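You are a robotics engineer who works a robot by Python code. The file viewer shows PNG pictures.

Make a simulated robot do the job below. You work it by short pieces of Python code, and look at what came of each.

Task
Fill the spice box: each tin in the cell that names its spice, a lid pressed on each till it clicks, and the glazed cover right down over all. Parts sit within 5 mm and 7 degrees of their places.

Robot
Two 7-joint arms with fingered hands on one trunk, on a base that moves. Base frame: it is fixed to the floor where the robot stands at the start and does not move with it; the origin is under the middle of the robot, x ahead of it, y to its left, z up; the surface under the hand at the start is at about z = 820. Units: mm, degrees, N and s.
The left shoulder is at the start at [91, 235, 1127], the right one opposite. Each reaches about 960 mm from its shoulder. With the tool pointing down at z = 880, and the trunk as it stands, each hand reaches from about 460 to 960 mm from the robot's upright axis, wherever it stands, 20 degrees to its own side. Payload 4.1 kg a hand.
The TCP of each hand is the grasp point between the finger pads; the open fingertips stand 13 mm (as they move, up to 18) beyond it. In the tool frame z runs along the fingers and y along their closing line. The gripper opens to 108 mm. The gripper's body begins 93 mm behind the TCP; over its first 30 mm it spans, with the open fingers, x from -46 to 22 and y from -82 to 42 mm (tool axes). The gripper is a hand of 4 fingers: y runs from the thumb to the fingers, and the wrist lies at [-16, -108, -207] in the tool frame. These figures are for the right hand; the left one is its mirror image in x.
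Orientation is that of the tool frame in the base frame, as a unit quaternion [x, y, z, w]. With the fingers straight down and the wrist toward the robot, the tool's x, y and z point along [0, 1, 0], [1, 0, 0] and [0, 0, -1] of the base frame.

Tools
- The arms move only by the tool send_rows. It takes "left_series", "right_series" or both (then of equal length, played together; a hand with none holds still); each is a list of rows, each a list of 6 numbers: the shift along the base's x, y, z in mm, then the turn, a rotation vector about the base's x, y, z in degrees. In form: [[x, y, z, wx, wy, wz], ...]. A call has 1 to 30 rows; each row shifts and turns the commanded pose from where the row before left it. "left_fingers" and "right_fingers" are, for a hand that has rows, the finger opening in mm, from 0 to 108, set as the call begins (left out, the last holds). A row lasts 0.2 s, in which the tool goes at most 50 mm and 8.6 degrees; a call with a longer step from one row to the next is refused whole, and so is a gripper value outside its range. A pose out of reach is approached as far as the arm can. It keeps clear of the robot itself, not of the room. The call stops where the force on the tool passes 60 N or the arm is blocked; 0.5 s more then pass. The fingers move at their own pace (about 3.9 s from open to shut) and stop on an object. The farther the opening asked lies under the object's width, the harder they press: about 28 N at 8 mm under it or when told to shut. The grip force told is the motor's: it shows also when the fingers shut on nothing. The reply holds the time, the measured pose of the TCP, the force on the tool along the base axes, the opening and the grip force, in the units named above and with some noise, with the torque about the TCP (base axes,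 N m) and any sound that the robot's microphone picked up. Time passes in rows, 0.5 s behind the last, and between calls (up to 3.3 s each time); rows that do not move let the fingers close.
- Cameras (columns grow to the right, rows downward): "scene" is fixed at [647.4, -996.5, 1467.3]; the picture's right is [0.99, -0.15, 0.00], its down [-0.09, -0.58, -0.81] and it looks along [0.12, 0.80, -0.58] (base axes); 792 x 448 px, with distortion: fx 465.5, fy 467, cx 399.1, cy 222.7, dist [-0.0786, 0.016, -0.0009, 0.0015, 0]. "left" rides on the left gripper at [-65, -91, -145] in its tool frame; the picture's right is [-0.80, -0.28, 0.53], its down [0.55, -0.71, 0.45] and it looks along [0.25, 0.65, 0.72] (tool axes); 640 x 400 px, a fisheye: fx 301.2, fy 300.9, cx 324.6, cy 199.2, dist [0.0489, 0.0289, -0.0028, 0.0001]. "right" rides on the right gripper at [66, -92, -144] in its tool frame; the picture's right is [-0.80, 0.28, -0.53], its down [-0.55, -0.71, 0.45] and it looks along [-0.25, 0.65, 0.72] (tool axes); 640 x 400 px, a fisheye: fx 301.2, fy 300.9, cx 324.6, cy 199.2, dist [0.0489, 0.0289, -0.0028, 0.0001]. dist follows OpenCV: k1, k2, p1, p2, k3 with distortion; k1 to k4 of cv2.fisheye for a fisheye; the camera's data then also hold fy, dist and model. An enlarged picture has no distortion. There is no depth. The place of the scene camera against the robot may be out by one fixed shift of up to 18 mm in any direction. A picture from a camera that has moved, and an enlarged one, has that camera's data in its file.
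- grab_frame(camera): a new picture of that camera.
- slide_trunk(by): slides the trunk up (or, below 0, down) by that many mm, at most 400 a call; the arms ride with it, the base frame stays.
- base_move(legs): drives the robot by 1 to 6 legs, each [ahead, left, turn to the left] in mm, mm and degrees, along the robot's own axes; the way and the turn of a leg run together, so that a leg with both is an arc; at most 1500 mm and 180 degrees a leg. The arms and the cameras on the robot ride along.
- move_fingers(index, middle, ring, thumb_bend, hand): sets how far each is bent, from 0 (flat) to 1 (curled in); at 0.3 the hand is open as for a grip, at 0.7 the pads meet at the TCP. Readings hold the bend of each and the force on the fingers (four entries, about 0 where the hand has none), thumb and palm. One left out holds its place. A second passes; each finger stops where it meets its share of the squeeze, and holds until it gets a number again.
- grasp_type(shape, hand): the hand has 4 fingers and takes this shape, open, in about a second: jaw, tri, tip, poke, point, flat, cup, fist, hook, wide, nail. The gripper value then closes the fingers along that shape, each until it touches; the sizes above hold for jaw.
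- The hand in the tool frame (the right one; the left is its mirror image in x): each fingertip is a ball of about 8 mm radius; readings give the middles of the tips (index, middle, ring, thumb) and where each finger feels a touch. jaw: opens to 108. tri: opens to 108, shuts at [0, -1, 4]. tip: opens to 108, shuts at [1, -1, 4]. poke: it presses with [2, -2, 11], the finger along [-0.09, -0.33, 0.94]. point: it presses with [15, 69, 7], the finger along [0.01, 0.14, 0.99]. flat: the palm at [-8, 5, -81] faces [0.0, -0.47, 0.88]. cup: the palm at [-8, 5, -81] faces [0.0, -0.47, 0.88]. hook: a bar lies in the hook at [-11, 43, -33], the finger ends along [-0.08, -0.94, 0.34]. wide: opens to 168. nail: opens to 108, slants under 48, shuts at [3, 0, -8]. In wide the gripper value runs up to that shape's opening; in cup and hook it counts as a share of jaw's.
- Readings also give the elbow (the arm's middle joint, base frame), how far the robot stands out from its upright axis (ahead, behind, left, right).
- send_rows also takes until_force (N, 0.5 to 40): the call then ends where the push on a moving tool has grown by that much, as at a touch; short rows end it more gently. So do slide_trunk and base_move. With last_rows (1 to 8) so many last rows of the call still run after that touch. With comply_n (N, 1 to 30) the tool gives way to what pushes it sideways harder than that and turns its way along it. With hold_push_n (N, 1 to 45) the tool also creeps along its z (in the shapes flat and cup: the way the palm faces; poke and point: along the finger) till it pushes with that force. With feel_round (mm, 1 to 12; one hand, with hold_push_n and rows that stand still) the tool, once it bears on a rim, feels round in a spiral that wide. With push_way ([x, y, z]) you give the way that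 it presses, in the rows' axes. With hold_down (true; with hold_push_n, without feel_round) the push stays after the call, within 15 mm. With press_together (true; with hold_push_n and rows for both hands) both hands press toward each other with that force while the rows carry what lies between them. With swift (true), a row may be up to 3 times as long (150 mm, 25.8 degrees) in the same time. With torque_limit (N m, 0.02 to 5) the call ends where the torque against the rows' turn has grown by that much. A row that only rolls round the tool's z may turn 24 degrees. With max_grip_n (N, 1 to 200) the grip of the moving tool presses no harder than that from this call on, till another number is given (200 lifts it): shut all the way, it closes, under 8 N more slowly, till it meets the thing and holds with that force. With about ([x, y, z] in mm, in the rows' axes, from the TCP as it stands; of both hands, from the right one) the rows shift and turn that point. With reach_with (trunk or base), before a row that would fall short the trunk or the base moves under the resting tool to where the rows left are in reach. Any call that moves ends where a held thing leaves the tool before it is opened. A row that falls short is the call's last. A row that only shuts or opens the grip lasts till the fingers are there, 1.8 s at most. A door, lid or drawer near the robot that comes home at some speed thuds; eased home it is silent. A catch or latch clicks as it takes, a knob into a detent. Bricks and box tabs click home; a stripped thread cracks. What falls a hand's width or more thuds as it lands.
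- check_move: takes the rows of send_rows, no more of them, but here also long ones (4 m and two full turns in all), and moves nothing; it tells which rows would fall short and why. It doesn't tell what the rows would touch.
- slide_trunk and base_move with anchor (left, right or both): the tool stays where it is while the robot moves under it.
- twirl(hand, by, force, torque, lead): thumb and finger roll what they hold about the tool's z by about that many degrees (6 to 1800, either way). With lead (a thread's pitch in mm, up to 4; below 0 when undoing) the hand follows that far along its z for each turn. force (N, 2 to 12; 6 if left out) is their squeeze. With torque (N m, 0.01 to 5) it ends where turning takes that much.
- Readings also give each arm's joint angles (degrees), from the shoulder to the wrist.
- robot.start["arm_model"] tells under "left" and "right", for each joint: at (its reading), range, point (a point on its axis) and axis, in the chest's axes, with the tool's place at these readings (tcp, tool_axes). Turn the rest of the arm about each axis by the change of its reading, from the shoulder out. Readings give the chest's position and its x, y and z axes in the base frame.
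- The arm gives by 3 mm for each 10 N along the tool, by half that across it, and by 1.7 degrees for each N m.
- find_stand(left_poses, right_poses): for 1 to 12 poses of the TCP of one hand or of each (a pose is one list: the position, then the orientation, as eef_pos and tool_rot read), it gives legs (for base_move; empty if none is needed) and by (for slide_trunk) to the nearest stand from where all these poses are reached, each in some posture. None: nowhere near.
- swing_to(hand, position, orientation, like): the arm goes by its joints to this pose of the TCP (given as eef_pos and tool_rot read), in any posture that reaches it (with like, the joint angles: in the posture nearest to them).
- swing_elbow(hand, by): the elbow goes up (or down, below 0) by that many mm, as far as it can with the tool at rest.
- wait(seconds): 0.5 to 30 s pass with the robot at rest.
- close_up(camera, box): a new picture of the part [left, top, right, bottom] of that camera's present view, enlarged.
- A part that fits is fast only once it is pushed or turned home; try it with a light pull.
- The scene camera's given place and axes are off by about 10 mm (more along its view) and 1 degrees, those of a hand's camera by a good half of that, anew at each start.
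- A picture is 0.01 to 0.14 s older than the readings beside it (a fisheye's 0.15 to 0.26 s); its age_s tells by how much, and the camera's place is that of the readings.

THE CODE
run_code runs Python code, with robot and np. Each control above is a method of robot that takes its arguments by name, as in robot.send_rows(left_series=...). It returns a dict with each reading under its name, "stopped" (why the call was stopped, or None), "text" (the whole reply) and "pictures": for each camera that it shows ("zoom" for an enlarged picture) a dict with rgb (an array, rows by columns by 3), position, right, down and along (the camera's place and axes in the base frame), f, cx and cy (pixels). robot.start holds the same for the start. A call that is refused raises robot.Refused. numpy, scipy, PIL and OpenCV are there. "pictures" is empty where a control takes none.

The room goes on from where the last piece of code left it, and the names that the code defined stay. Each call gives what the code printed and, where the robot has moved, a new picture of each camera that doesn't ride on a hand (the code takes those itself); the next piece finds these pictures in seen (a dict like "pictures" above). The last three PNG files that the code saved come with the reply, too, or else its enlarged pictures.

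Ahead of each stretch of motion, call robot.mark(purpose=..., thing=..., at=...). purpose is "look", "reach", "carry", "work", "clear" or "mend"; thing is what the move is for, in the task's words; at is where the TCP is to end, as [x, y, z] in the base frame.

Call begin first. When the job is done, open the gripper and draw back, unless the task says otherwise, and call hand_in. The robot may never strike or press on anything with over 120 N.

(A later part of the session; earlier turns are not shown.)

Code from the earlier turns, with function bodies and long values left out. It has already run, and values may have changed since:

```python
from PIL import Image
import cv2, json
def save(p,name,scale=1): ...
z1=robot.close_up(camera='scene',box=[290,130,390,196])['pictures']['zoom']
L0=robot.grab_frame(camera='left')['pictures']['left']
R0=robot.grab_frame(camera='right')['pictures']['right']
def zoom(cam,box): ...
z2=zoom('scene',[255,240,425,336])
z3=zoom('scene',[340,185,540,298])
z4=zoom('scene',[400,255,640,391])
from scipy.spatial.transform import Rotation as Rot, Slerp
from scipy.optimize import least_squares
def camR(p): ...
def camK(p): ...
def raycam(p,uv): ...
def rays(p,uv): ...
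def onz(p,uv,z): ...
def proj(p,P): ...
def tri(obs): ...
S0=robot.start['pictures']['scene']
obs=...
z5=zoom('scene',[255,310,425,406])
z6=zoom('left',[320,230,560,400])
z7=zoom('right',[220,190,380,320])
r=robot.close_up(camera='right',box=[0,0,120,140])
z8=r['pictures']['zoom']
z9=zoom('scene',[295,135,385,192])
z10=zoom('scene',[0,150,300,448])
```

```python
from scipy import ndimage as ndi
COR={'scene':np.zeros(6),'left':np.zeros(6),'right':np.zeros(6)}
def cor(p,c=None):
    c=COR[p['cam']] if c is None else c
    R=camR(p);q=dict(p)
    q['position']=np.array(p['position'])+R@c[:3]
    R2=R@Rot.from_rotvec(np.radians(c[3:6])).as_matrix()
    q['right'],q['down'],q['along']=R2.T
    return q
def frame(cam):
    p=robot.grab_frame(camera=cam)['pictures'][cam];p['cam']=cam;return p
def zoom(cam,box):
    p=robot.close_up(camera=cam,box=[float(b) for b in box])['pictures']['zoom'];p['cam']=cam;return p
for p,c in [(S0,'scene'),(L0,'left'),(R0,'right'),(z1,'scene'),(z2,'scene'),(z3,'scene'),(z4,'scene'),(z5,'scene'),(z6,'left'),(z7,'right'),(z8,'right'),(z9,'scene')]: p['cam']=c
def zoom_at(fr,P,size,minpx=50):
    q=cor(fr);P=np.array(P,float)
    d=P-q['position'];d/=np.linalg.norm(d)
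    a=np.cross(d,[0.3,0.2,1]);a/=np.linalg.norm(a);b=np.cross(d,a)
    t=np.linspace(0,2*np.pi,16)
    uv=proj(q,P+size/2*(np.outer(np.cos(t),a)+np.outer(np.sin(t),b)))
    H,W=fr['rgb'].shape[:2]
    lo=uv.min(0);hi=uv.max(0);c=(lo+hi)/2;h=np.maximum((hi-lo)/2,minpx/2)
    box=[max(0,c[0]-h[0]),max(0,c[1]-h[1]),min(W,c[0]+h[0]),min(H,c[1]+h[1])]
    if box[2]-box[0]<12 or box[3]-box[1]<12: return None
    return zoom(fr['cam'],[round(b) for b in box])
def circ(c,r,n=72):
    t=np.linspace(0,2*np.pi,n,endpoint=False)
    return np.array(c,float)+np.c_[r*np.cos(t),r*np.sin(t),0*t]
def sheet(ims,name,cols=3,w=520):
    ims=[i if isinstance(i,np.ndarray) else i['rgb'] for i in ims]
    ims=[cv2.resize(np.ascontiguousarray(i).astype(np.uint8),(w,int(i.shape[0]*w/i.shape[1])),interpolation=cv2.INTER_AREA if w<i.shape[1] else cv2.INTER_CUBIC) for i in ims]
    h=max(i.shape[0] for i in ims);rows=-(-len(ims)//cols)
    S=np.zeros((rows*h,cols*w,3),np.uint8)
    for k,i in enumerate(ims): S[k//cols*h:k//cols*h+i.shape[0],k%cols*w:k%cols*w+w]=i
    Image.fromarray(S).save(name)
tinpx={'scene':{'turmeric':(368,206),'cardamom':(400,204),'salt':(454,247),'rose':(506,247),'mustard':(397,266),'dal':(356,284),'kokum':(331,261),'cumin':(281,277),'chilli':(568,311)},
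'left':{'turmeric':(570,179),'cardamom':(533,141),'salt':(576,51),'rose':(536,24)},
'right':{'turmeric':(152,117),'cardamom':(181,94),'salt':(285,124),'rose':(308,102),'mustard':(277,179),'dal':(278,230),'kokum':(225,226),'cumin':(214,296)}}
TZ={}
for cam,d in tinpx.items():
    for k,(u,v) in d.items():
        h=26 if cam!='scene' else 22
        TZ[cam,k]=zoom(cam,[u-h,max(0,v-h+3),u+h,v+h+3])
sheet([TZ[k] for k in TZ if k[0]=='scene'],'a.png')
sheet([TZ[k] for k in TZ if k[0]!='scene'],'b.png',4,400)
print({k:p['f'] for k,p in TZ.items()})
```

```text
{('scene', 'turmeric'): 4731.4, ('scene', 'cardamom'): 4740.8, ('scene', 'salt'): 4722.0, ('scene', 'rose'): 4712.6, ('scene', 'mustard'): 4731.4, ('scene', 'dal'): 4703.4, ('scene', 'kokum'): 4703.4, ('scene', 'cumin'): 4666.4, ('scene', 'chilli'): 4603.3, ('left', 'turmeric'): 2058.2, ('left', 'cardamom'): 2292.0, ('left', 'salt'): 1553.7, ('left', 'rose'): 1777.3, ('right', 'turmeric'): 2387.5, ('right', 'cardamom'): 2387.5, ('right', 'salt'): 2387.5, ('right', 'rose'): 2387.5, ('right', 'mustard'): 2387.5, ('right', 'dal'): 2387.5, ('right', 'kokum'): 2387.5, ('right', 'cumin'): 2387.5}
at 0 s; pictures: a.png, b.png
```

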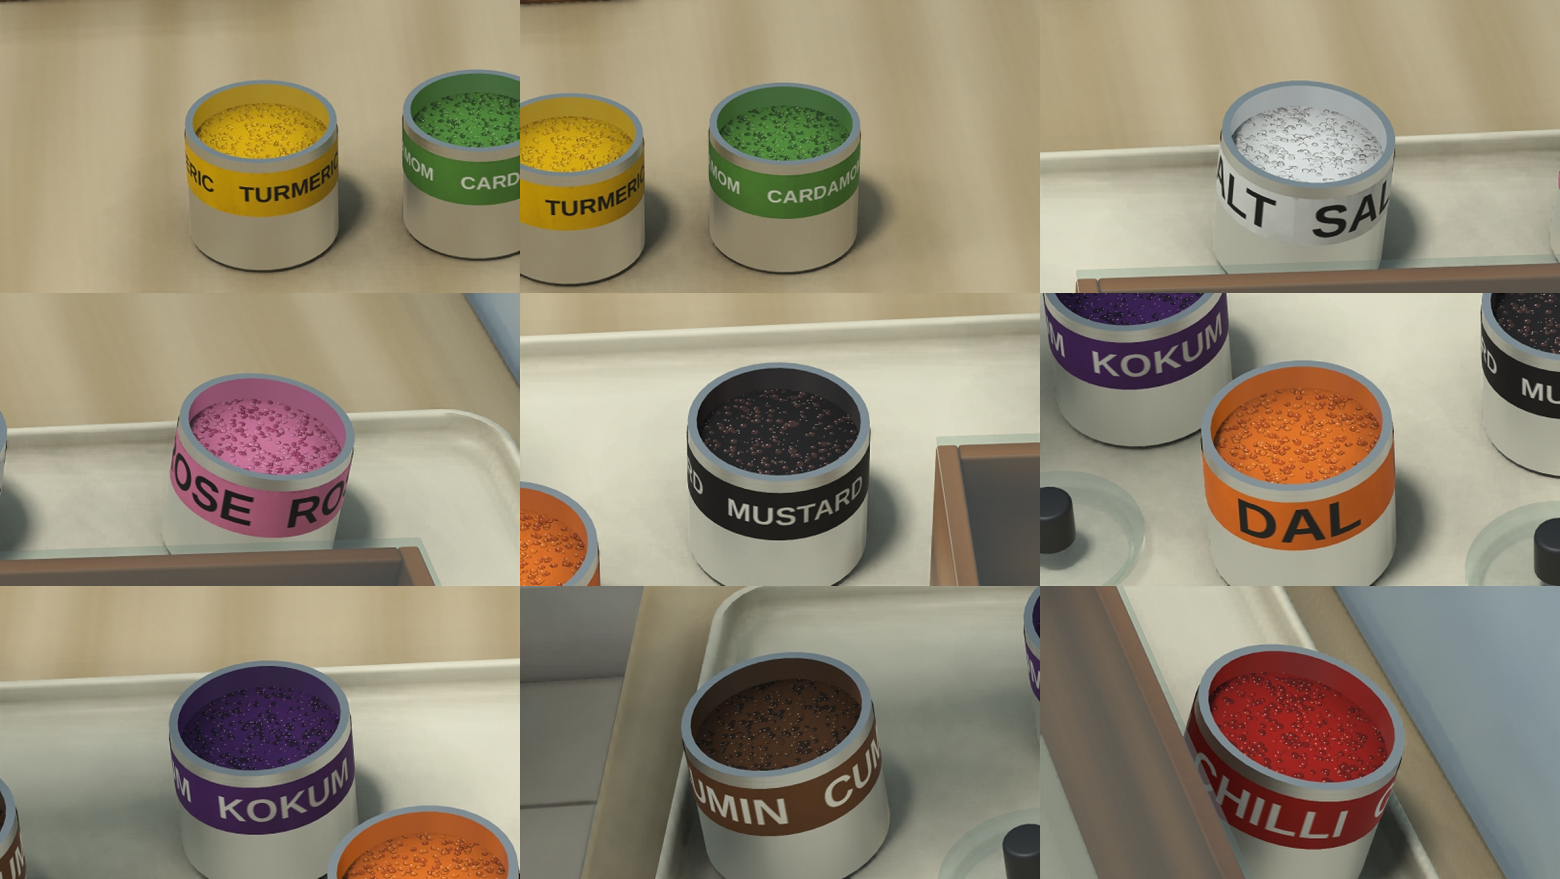

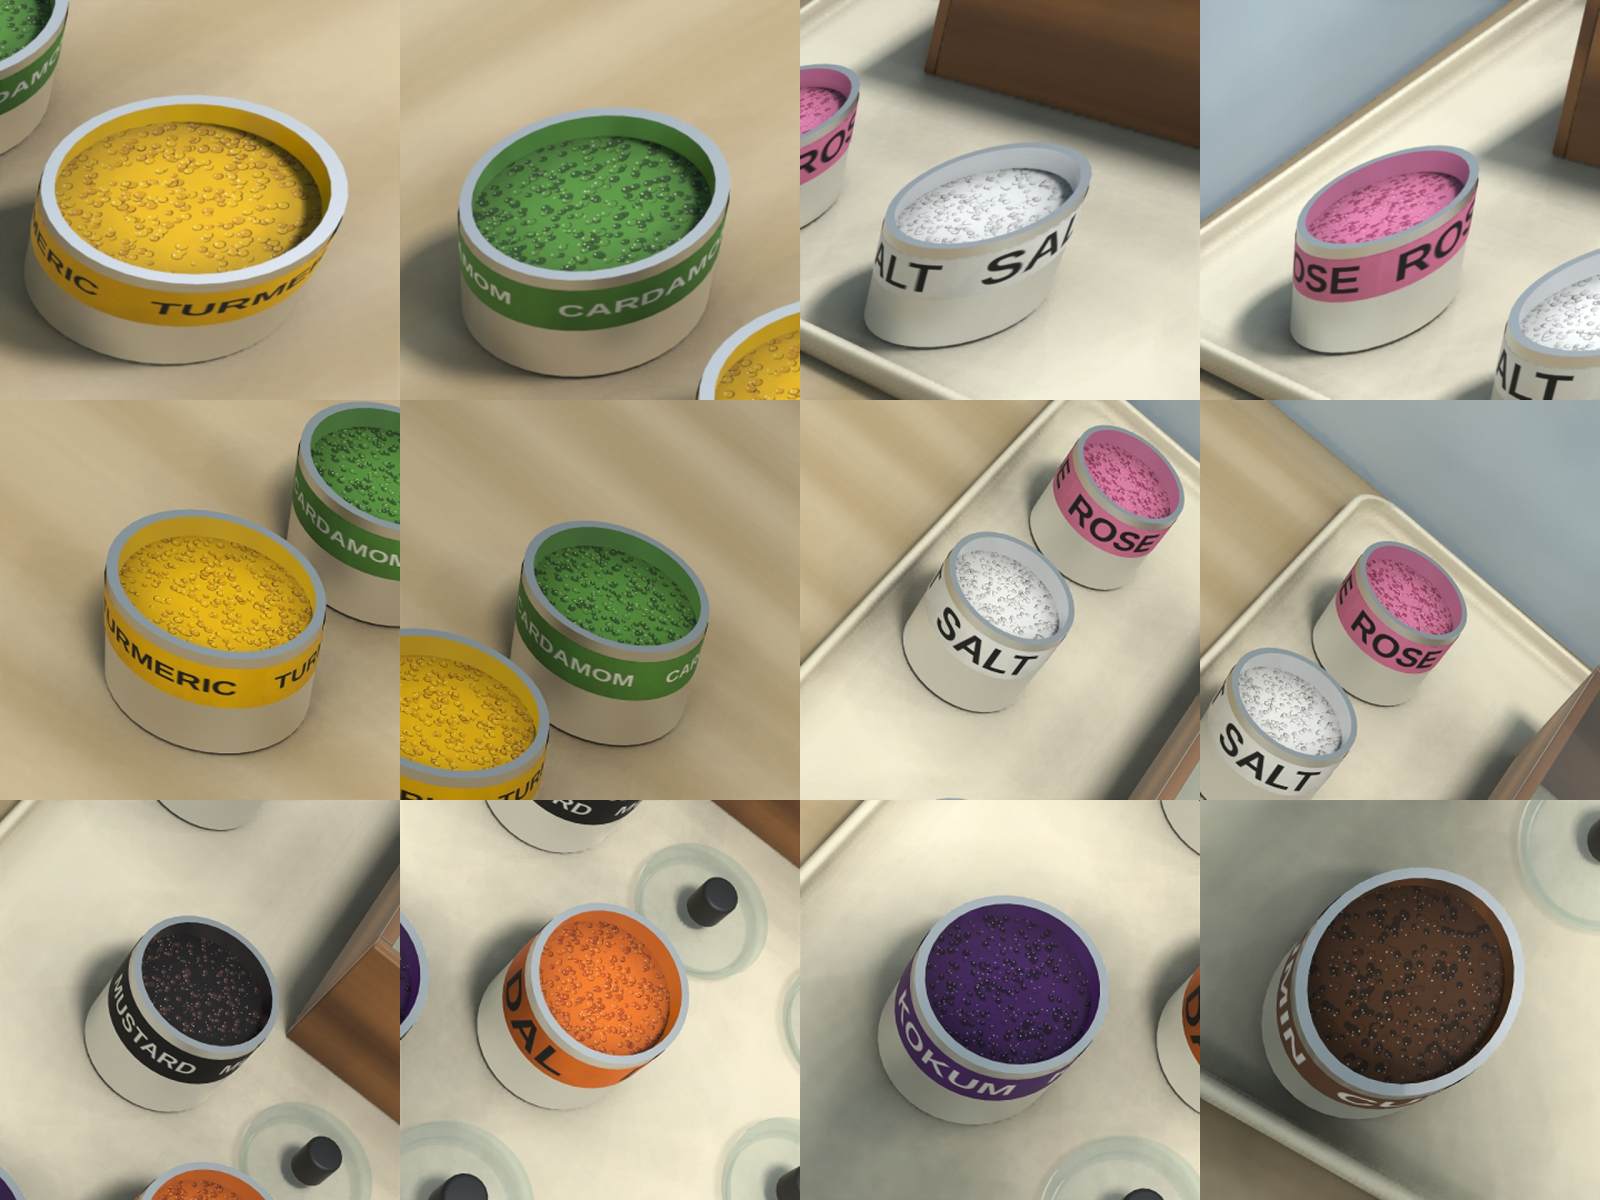

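```python
def ortho(p,c,half,res,raw=False):
    q=p if raw else cor(p)
    n=int(2*half/res)
    g=(np.arange(n)-(n-1)/2)*res
    # image: right = +x, up = +y
    X,Y=np.meshgrid(c[0]+g,c[1]-g)
    uv=proj(q,np.c_[X.ravel(),Y.ravel(),np.full(X.size,c[2])]).astype(np.float32)
    im=cv2.remap(np.ascontiguousarray(p['rgb']).astype(np.uint8),uv[:,0].reshape(n,n),uv[:,1].reshape(n,n),cv2.INTER_LINEAR)
    return im,X,Y
def samp(p,q,P,blur=0.7):
    key='_b%g'%blur
    if key not in p: p[key]=cv2.GaussianBlur(p['rgb'].astype(np.float32),(0,0),blur)
    sh=P.shape[:-1];uv=proj(q,P.reshape(-1,3))
    o=np.stack([ndi.map_coordinates(p[key][...,k],[uv[:,1],uv[:,0]],order=1,cval=np.nan) for k in range(3)],-1)
    return o.reshape(*sh,3)
def rimness(im):
    im=im.astype(np.float32);s=im.sum(-1)+1
    br=(im[...,2]-im[...,0])/s; gm=(im[...,1]-(im[...,0]+im[...,2])/2)/s
    return np.exp(-((br-0.04)/0.035)**2)*np.exp(-((gm-0.005)/0.02)**2)*(s>240)
def fitcircle(P,w=None):
    A=np.c_[2*P[:,0],2*P[:,1],np.ones(len(P))];b=(P[:,:2]**2).sum(1)
    x=np.linalg.lstsq(A,b,rcond=None)[0];return x[0],x[1],np.sqrt(x[2]+x[0]**2+x[1]**2)
def ransac_circle(P,tol=0.25,n=300,rr=None):
    rng=np.random.default_rng(0);best=None
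    for i in range(n):
        s=P[rng.choice(len(P),3,replace=False)]
        a,b,r=fitcircle(s)
        if rr and not rr[0]<r<rr[1]: continue
        m=np.abs(np.hypot(P[:,0]-a,P[:,1]-b)-r)<tol
        if best is None or m.sum()>best.sum(): best=m
    for i in range(2):
        a,b,r=fitcircle(P[best]);best=np.abs(np.hypot(P[:,0]-a,P[:,1]-b)-r)<tol
    return a,b,r,best
def find_rim(p,c,search=20,rs=np.arange(22,28,0.5),tol=0.25):
    res=0.4
    im,X,Y=ortho(p,c,32+search,res);rm=rimness(im)
    best=(-9,)
    n=int(32/res);g=np.arange(-n,n+1)*res;rr=np.hypot(*np.meshgrid(g,g))
    for r in rs:
        k=((rr>r)&(rr<r+2.6)).astype(np.float32);k/=k.sum()
        k2=((rr>r-3)&(rr<r-0.3)).astype(np.float32);k2/=k2.sum()
        s=cv2.matchTemplate(rm.astype(np.float32),k-0.5*k2,cv2.TM_CCORR)
        i,j=np.unravel_index(s.argmax(),s.shape)
        if s[i,j]>best[0]: best=(s[i,j],X[i+n,j+n],Y[i+n,j+n],r)
    _,a,b,r=best;q=cor(p)
    for w in (1.6,0.9):
        t=np.linspace(0,2*np.pi,120,endpoint=False);d=np.arange(-w,w+.01,0.05)
        P=np.stack([a+np.outer(np.cos(t),r+d),b+np.outer(np.sin(t),r+d),np.full((len(t),len(d)),c[2])],-1)
        v=samp(p,q,P);gr=np.linalg.norm(ndi.gaussian_filter1d(v,3,axis=1,order=1),axis=-1)
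        ok=~np.isnan(gr).any(1);gr=np.nan_to_num(gr)
        j=gr.argmax(1);ok&=(j>1)&(j<len(d)-2)&(gr.max(1)>0.8)
        E=P[np.arange(len(t)),j][ok]
        a,b,r,m=ransac_circle(E,tol,rr=(r-1.5,r+1.5));E=E[m]
    return dict(c=np.array([a,b,c[2]]),r=r,uv=proj(q,E),n=len(E),p=p)
def draw(p,pts=(),lines=(),col=(255,0,0),im=None):
    im=np.ascontiguousarray(p['rgb']).astype(np.uint8).copy() if im is None else im
    for u in pts:
        if np.all(np.abs(u)<1e4): cv2.circle(im,(int(u[0]*16),int(u[1]*16)),24,col,-1,cv2.LINE_AA,4)
    for l in lines:
        if np.all(np.abs(l)<1e5): cv2.polylines(im,[np.round(np.array(l)*16).astype(np.int32)],False,col,1,cv2.LINE_AA,4)
    return im
F0={'scene':S0,'left':L0,'right':R0}
RIM=[];ims=[]
for (cam,k),p in TZ.items():
    z=865 if k in('turmeric','cardamom') else 868
    c=onz(F0[cam],tinpx[cam][k],z)
    f=find_rim(p,c);f['name']=k;RIM.append(f)
    print(cam,k,f['c'],round(f['r'],2),f['n']);ims.append(draw(p,f['uv'],col=(0,255,255)))
sheet(ims[:9],'a.png');sheet(ims[9:],'b.png',4,400)
zb=zoom('left',[330,235,450,330]);zc=zoom('right',[0,10,105,145]);
```

```text
scene turmeric [707.64 -89.41 865.  ] 23.79 117
scene cardamom [783.93 -93.66 865.  ] 23.75 112
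scene salt [ 869.47 -277.91  868.  ] 23.81 112
scene rose [ 975.12 -293.58  868.  ] 23.74 107
scene mustard [ 742.95 -315.99  868.  ] 23.87 119
scene dal [ 659.14 -356.75  868.  ] 23.93 117
scene kokum [ 615.58 -284.16  868.  ] 23.93 119
scene cumin [ 518.53 -315.79  868.  ] 24.02 119
scene chilli [1023.92 -480.67  868.  ] 23.78 120
left turmeric [703.52 -95.78 865.  ] 23.03 120
left cardamom [777.37 -97.97 865.  ] 23.04 120
left salt [ 861.24 -276.62  868.  ] 23.04 108
left rose [ 963.64 -289.52  868.  ] 22.97 117
right turmeric [ 703.09 -104.47  865.  ] 24.26 120
right cardamom [ 781.26 -107.03  865.  ] 24.34 118
right salt [ 870.08 -295.11  868.  ] 24.52 108
right rose [ 979.94 -309.82  868.  ] 24.61 97
right mustard [ 739.88 -335.65  868.  ] 24.34 120
right dal [ 654.51 -377.94  868.  ] 24.26 120
right kokum [ 610.34 -305.01  868.  ] 24.22 120
right cumin [ 512.67 -338.01  868.  ] 24.12 120
at 0 s; pictures: a.png, b.png
```

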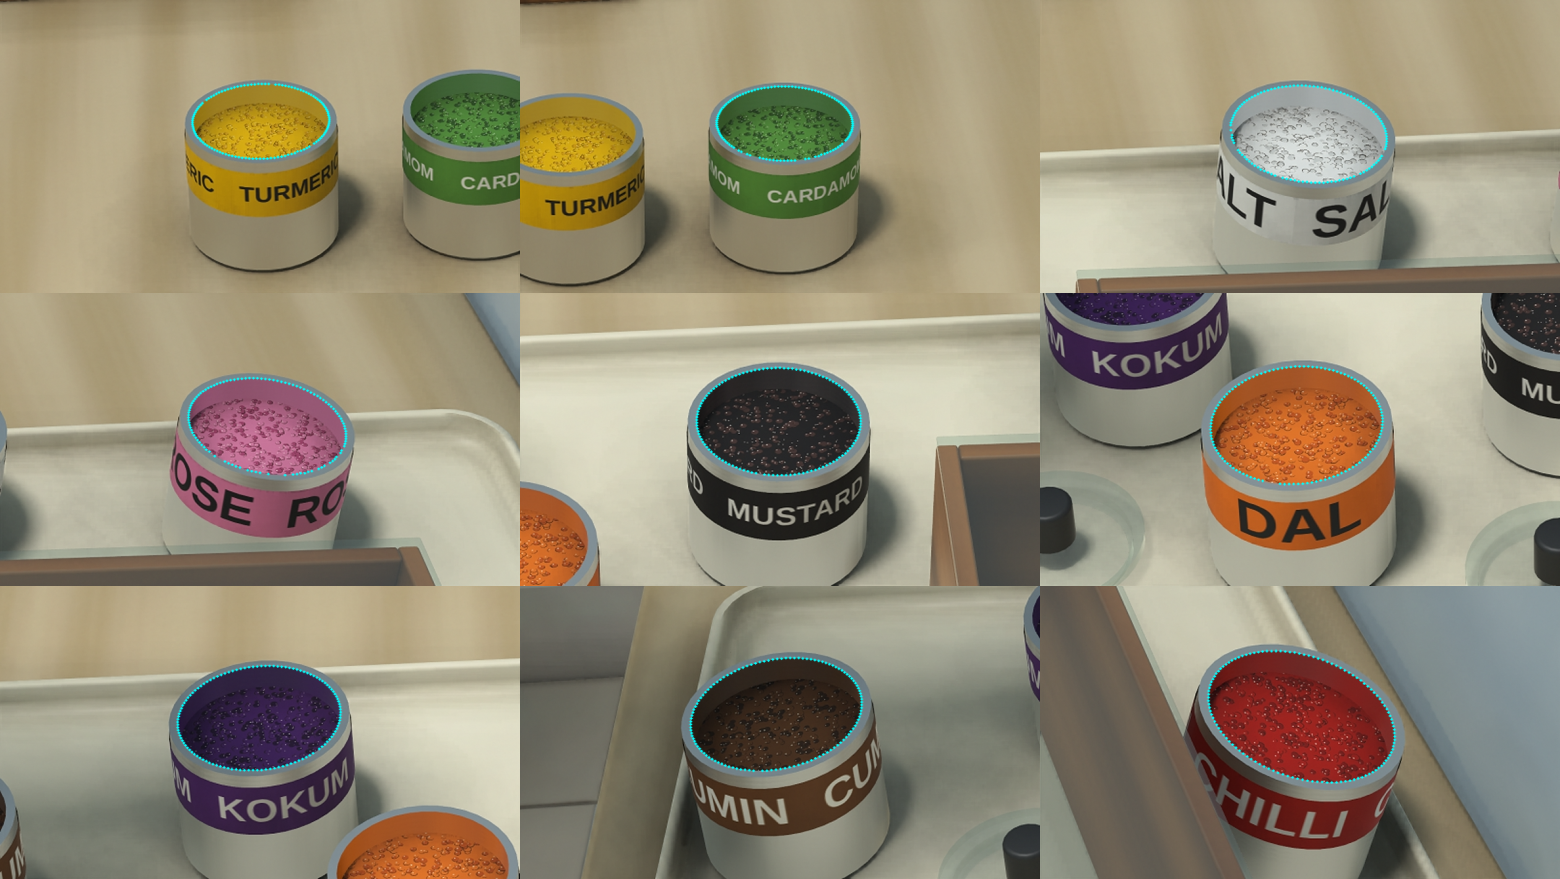

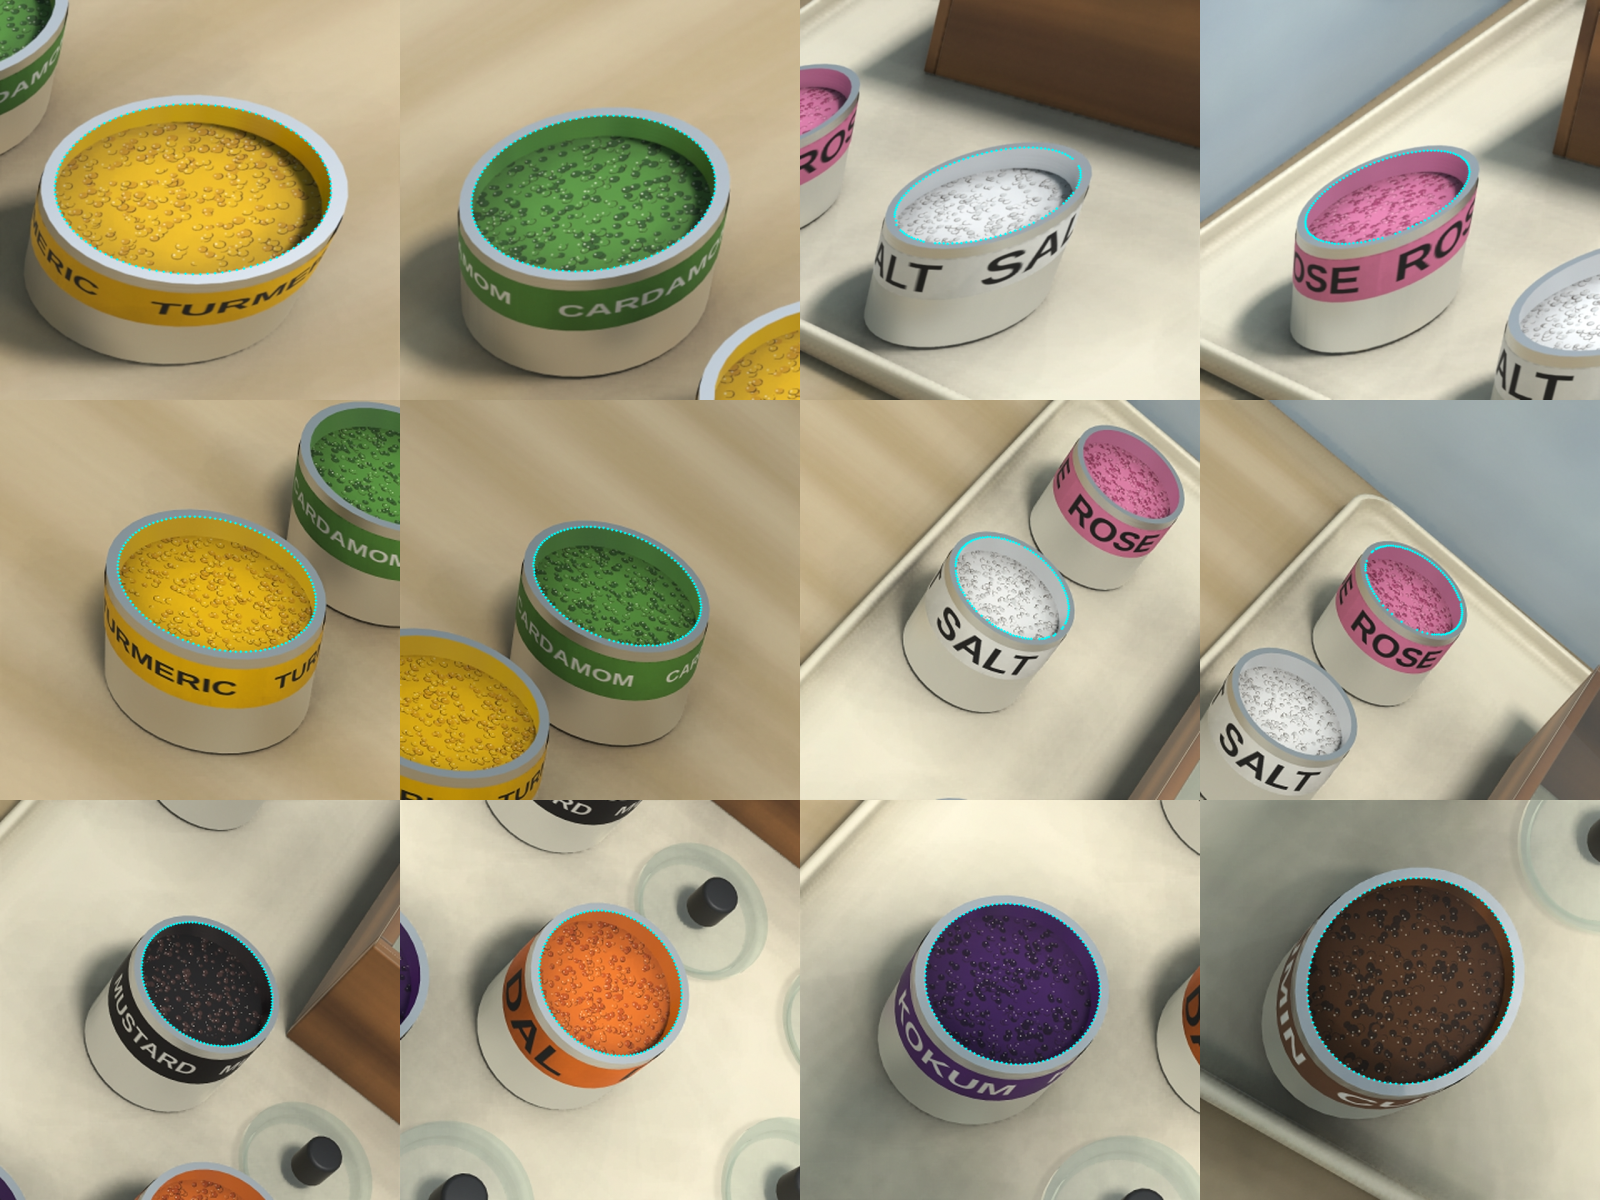

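```python
TINS=['turmeric','cardamom','salt','rose','mustard','dal','kokum','cumin','chilli']
def px(u,v,s): return ((u+0.5)/s-0.5,(v+0.5)/s-0.5)
BOXPTS=[]
for p,s,d in [(z9,2,{('t',-1,1):(277,167),('t',1,1):(1282,128),('t',-1,-1):(216,665),('t',1,-1):(1345,614),('p',-1,1):(242,245),('p',1,1):(1330,203),('p',-1,-1):(171,802),('p',1,-1):(1405,741),('b',-1,-1):(174,837),('b',1,-1):(1406,778),('w',-1,-1):(226,767),('w',1,-1):(1350,712)}),
 (z6,2,{('t',1,1):(66,450),('t',1,-1):(527,210),('t',-1,-1):(970,879),('t',-1,1):(262,1107),('p',1,-1):(551,195),('p',-1,-1):(1035,903),('p',-1,1):(274,1143)}),
 (z8,2,{('t',1,1):(432,799),('t',1,-1):(772,1040),('p',1,-1):(806,1073),('p',-1,-1):(386,1226)})]:
    for k,uv in d.items(): BOXPTS.append((p,k,px(*uv,s)))
M={'c_scene':np.zeros(6),'c_left':np.zeros(6),'c_right':np.zeros(6),'zt':np.array([820.]),'H':np.array([45.]),'tray':np.array([3.]),'ri':np.array([24.]),
   'box':np.array([640.,100,-5]),'bdim':np.array([100.,110,10,35])}
for k in TINS: M[k]=np.mean([f['c'][:2] for f in RIM if f['name']==k],0)
def Rz(a): return Rot.from_euler('z',a,degrees=True).as_matrix()
def boxpt(m,k):
    t,i,j=k;w,pw,ph,th=m['bdim'];zt=m['zt'][0]
    h,z={'t':(w,th),'w':(w,ph),'p':(pw,ph),'b':(pw,0)}[t]
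    return np.r_[m['box'][:2],zt+z]+Rz(m['box'][2])@[i*h,j*h,0]
def pack(m,keys): return np.concatenate([m[k] for k in keys])
def unpack(x,m,keys):
    m=dict(m);i=0
    for k in keys: n=len(m[k]);m[k]=x[i:i+n];i+=n
    return m
def rimz(m,k): return m['zt'][0]+m['H'][0]+(0 if k in('turmeric','cardamom') else m['tray'][0])
def resid(m):
    r=[]
    for f in RIM:
        q=cor(f['p'],m['c_'+f['p']['cam']]);k=f['name']
        P=onz(q,f['uv'][::4],rimz(m,k))
        r.append((np.linalg.norm(P[:,:2]-m[k],axis=1)-m['ri'][0])/0.4)
    for p,k,uv in BOXPTS:
        q=cor(p,m['c_'+p['cam']]);X=boxpt(m,k)
        r.append(np.cross(rays(q,uv)[0],X-q['position'])/0.5)
    r.append(m['c_scene']/[12,12,20,.7,.7,.7]);r.append(m['c_left']/[4,4,8,.4,.4,.4]);r.append(m['c_right']/[4,4,8,.4,.4,.4])
    r.append((m['zt']-820)/4)
    return np.concatenate(r)
keys=list(M)
s=least_squares(lambda x:resid(unpack(x,M,keys)),pack(M,keys),loss='soft_l1')
M=unpack(s.x,M,keys);print(s.cost,len(s.fun),np.std(s.fun))
for k in keys: print(k,M[k])
for c in COR: COR[c]=M['c_'+c].copy()
for f in RIM:
    P=onz(cor(f['p']),f['uv'],rimz(M,f['name']));a,b,r=fitcircle(P);print(f['p']['cam'],f['name'],np.array([a,b])-M[f['name']],round(r,2))
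print([round(np.linalg.norm(np.cross(rays(cor(p),uv)[0],boxpt(M,k)-cor(p)['position'])),1) for p,k,uv in BOXPTS])
```

```text
22.96825202964832 700 0.2865011607698922
c_scene [-8.32 15.71 -4.93  0.38  0.03 -0.62]
c_left [  0.69  -0.   -13.93   0.25   0.16   0.  ]
c_right [-0.85 -2.83  6.09 -0.39 -0.47 -0.35]
zt [820.15]
H [45.76]
tray [3.95]
ri [23.68]
box [639.23 166.35  -1.94]
bdim [ 94.6  103.77   6.85  27.2 ]
turmeric [ 697.66 -106.17]
cardamom [ 773.49 -108.76]
salt [ 858.92 -292.33]
rose [ 964.18 -306.16]
mustard [ 733.63 -332.5 ]
dal [ 651.03 -374.37]
kokum [ 607.69 -303.15]
cumin [ 512.39 -336.13]
chilli [1013.36 -491.82]
scene turmeric [-0.04  0.01] 23.68
scene cardamom [-0.08 -0.02] 23.68
scene salt [-0.   -0.06] 23.7
scene rose [0.01 0.04] 23.69
scene mustard [-0.01  0.  ] 23.66
scene dal [0.02 0.01] 23.66
scene kokum [-0.01  0.03] 23.66
scene cumin [ 0.04 -0.02] 23.68
scene chilli [0.01 0.  ] 23.7
left turmeric [0.03 0.01] 23.66
left cardamom [0.06 0.01] 23.68
left salt [-0.04  0.01] 23.71
left rose [ 0.   -0.03] 23.64
right turmeric [ 0. -0.] 23.69
right cardamom [0.01 0.02] 23.68
right salt [0.05 0.02] 23.7
right rose [-0.    0.04] 23.68
right mustard [ 0. -0.] 23.67
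right dal [-0.01 -0.03] 23.67
right kokum [-0.   -0.04] 23.68
right cumin [-0.03  0.02] 23.68
[np.float64(0.2), np.float64(0.3), np.float64(0.2), np.float64(0.3), np.float64(0.2), np.float64(0.5), np.float64(0.2), np.float64(0.6), np.float64(0.3), np.float64(0.3), np.float64(0.8), np.float64(1.4), np.float64(0.3), np.float64(0.8), np.float64(0.6), np.float64(0.4), np.float64(0.6), np.float64(0.1), np.float64(0.3), np.float64(0.5), np.float64(0.6), np.float64(0.7), np.float64(1.4)]
at 0 s; pictures: none, as the robot has not moved
```

```python
def grid_ortho(p,c,half,res,step=10):
    im,X,Y=ortho(p,c,half,res);im=im.copy();n=im.shape[0]
    for x in np.arange(np.ceil((c[0]-half)/step)*step,c[0]+half,step):
        u=int(round((x-X[0,0])/res));cv2.line(im,(u,0),(u,8),(255,0,0),1);cv2.putText(im,'%d'%x,(u-12,20),0,0.35,(255,0,0),1)
    for y in np.arange(np.ceil((c[1]-half)/step)*step,c[1]+half,step):
        v=int(round((Y[0,0]-y)/res));cv2.line(im,(0,v),(8,v),(255,0,0),1);cv2.putText(im,'%d'%y,(10,v+4),0,0.35,(255,0,0),1)
    return im
def blob(p,uv,thr=95):
    g=p['rgb'].astype(np.float32);m=(g.max(-1)<thr+25)&(g[...,2]>=g[...,0]-4)&(g[...,1]<thr+10)
    m=ndi.binary_fill_holes(ndi.binary_opening(m,iterations=1))
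    lab,n=ndi.label(m);cs=np.array(ndi.center_of_mass(m,lab,range(1,n+1)))[:,::-1];ar=ndi.sum(m,lab,range(1,n+1))
    d=np.linalg.norm(cs-uv,axis=1)+1e4*(ar<150);i=d.argmin();return lab==i+1,cs[i]
lidpx=[(318,299),(395,304),(276,344),(318,337),(355,338),(395,333),(296,378),(357,371),(402,374)]
LZ=[zoom('scene',[u-22,v-20,u+22,v+22]) for u,v in lidpx]
sheet(LZ[6:7]+[zoom('right',[230,250,272,292])],'a.png',2,800)
zk=zoom('scene',[465,280,513,320]);
zcov=zoom('scene',[410,260,575,395]);save(zcov,'b.png',2);save(zk,'c.png',2)
```

```text
at 0 s; pictures: a.png, b.png, c.png
```

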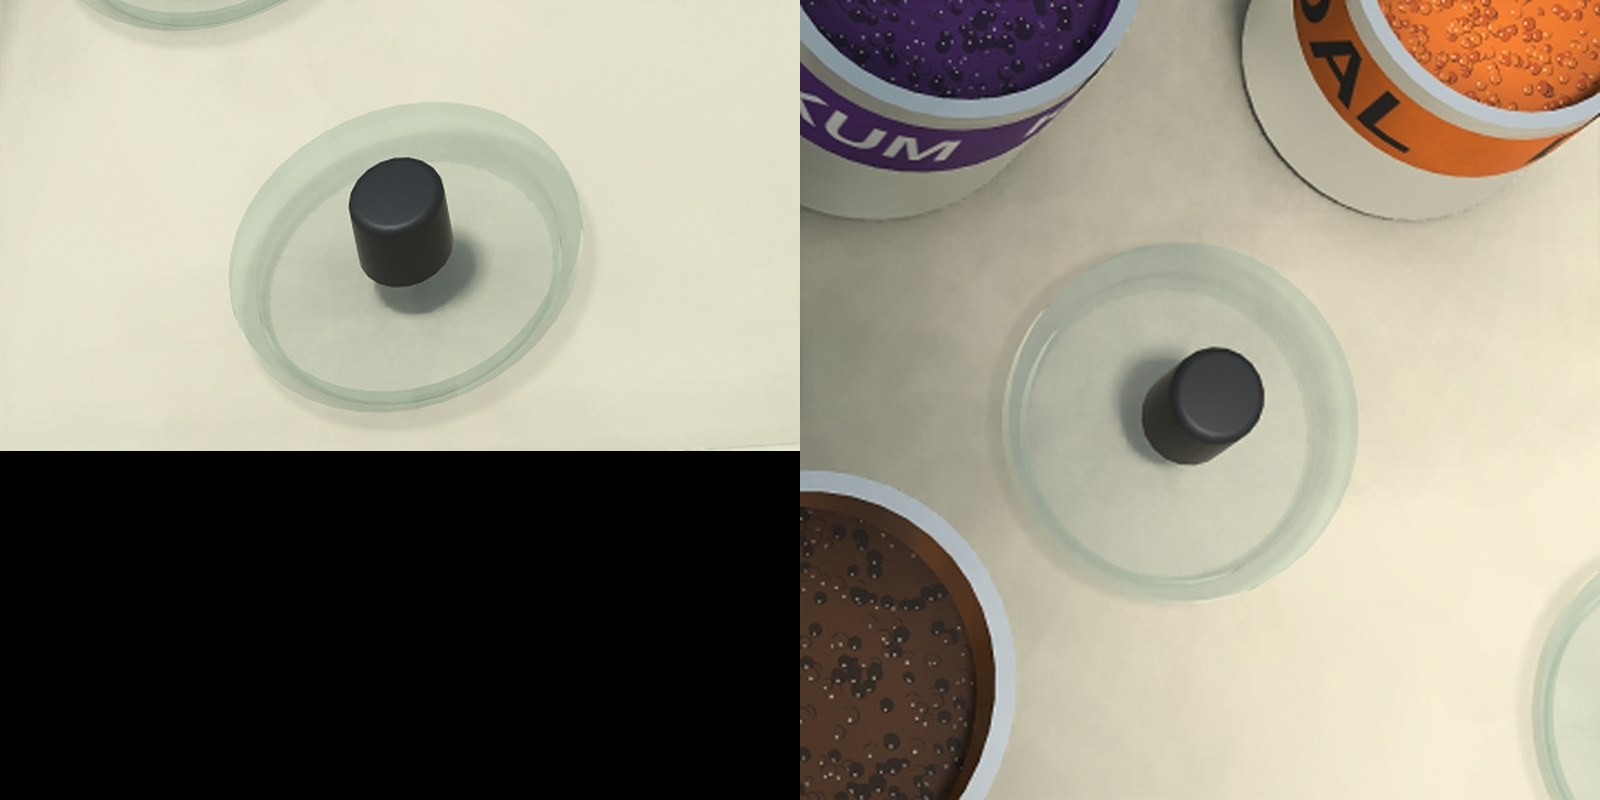

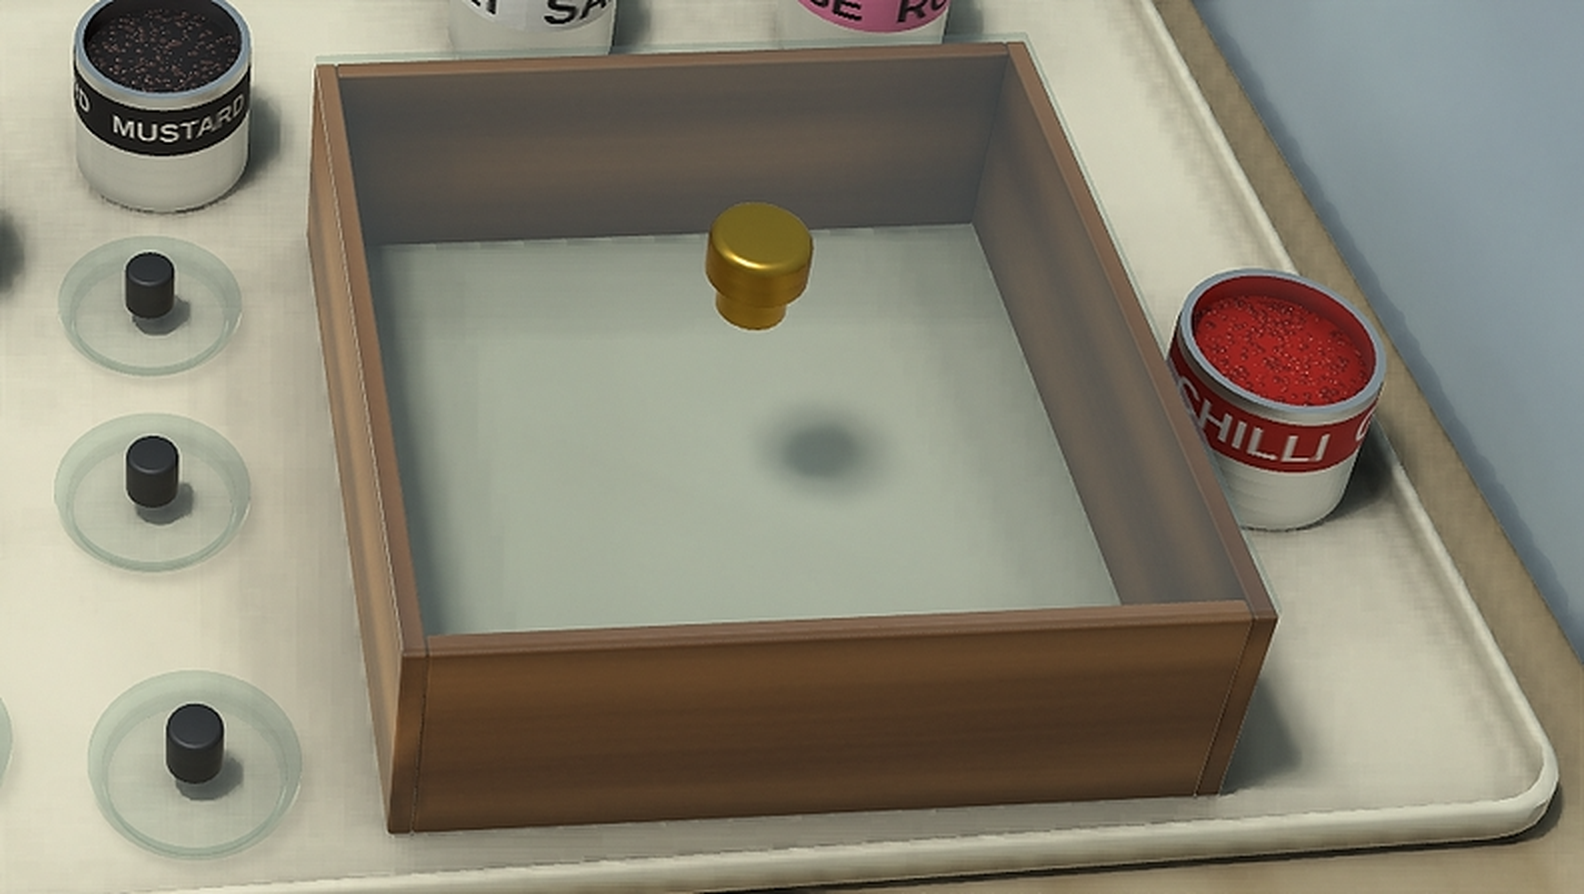

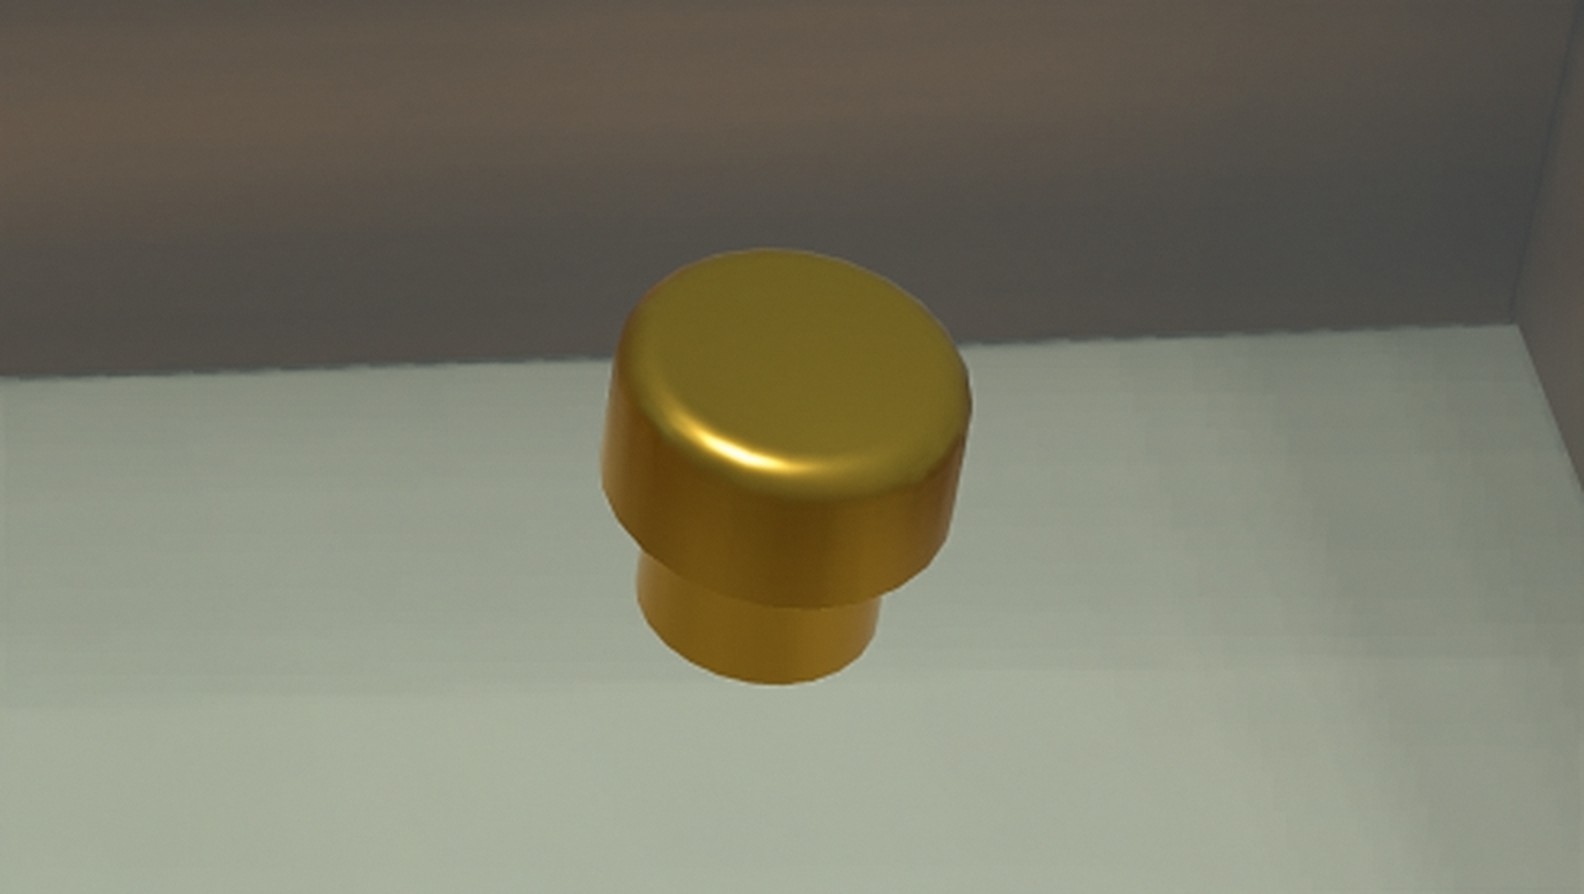

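```python
ZT=M['zt'][0];ZTR=ZT+M['tray'][0]
DIRS=np.array([[np.cos(t),np.sin(t)] for t in np.linspace(0,2*np.pi,24,endpoint=False)])
def support(mask):
    v,u=np.nonzero(mask&~ndi.binary_erosion(mask));return (np.c_[u,v]@DIRS.T).max(0)+0.2
def cylsup(q,c,r,z0,z1,rr=1.2):
    P=np.r_[circ([c[0],c[1],z0],r,36),circ([c[0],c[1],z1-rr],r,36),circ([c[0],c[1],z1-0.3*rr],r-0.3*rr,36),circ([c[0],c[1],z1],r-rr,36)]
    return (proj(q,P)@DIRS.T).max(0)
KN=[];LID=[]
for i,(uv,p) in enumerate(zip(lidpx,LZ)):
    X=onz(cor(S0),uv,ZTR+14);m,c=blob(p,proj(cor(p),X)[0]);X=onz(cor(p),c,ZTR+14);LID.append(X[:2]);KN.append((i,p,support(m)))
    if i!=6:
        p2=zoom_at(R0,X,60);m,c=blob(p2,proj(cor(p2),X)[0]);KN.append((i,p2,support(m)))
def res(x):
    return np.concatenate([cylsup(cor(p),x[3+2*i:5+2*i],*x[:3])-s for i,p,s in KN])
s=least_squares(res,np.r_[7,ZTR+7,ZTR+22,np.ravel(LID)],loss='soft_l1');print(s.x[:3],ZTR,np.std(s.fun));LID=s.x[3:].reshape(-1,2);print(LID)
# cover
cp={('t',-1,1):(316,67),('t',1,1):(1024,42),('t',-1,-1):(402,658),('t',1,-1):(1277,618),('b',-1,-1):(388,832),('b',1,-1):(1222,794),('b',-1,1):(307,238)}
ci={('t',-1,1):(339,79),('t',1,1):(1008,55),('b',1,1):(973,223)}
def covres(x):
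    r=[]
    for d,w in((cp,x[3]),(ci,x[5])):
        for (t,i,j),uv in d.items():
            X=np.r_[x[:2],ZTR+(x[4] if t=='t' else 0)]+Rz(x[2])@[i*w,j*w,0];r.append(proj(cor(zcov),X)[0]-px(*uv,2))
    return np.concatenate(r)
s=least_squares(covres,[860,-480,0,103,70,97]);COV=s.x;print(COV,np.std(s.fun))
def zat(p,uv,xy,roff=0):
    q=cor(p);d=rays(q,uv)[0];o=q['position'];h=np.linalg.norm(np.array(xy)-o[:2])+roff
    return o[2]+d[2]*h/np.hypot(*d[:2])
q=cor(zk);D=np.linalg.norm(np.r_[COV[:2],915]-q['position'])
def ang(a,b): return np.arccos(rays(q,px(*a,2))[0]@rays(q,px(*b,2))[0])
rh=ang((608,400),(963,462))*D/2;rs_=ang((637,585),(878,620))*D/2;print('knob r',rh,rs_)
print('top',zat(zk,px(795,249,2),COV[:2],rh-0.7),'head bottom',zat(zk,px(765,606,2),COV[:2],-rh),'stem bottom',zat(zk,px(752,683,2),COV[:2],-rs_))
im=grid_ortho(z6,np.r_[M['box'][:2],ZT+M['bdim'][3]],115,0.2)
Image.fromarray(im).save('a.png')
p=TZ['scene','turmeric'];c=M['turmeric'];zr=rimz(M,'turmeric')
i1=draw(p,lines=[proj(cor(p),circ([*c,z],26.6)) for z in(zr,ZT)])
p=LZ[6];c=LID[6]
i2=draw(p,lines=[proj(cor(p),circ([*c,z],r)) for z,r in((ZTR,23),(ZTR+8,26.6))])
sheet([i1,i2],'b.png',1,1400)
print('table edge',onz(cor(S0),[(224,445),(290,130),(645,427),(480,130)],820))
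```

```text
[  6.62 839.86 845.02] 824.0969884981861 8.61976435858531
[[ 580.58 -370.13]
 [ 720.82 -400.87]
 [ 509.69 -469.98]
 [ 579.17 -461.67]
 [ 643.09 -471.47]
 [ 712.29 -469.2 ]
 [ 544.31 -543.76]
 [ 641.51 -541.36]
 [ 711.21 -555.82]]
[ 866.23 -483.38   -4.54  102.67   66.31   96.83] 0.706298878274734
knob r 13.093220185892212 8.837318976527449
top 918.2863137154498 head bottom 906.1905325384613 stem bottom 893.8729143129245
table edge [[ 441.72 -633.43  820.  ]
 [ 484.82  445.33  820.  ]
 [1060.6  -691.48  820.  ]
 [1108.07  368.13  820.  ]]
at 0 s; pictures: a.png, b.png
```

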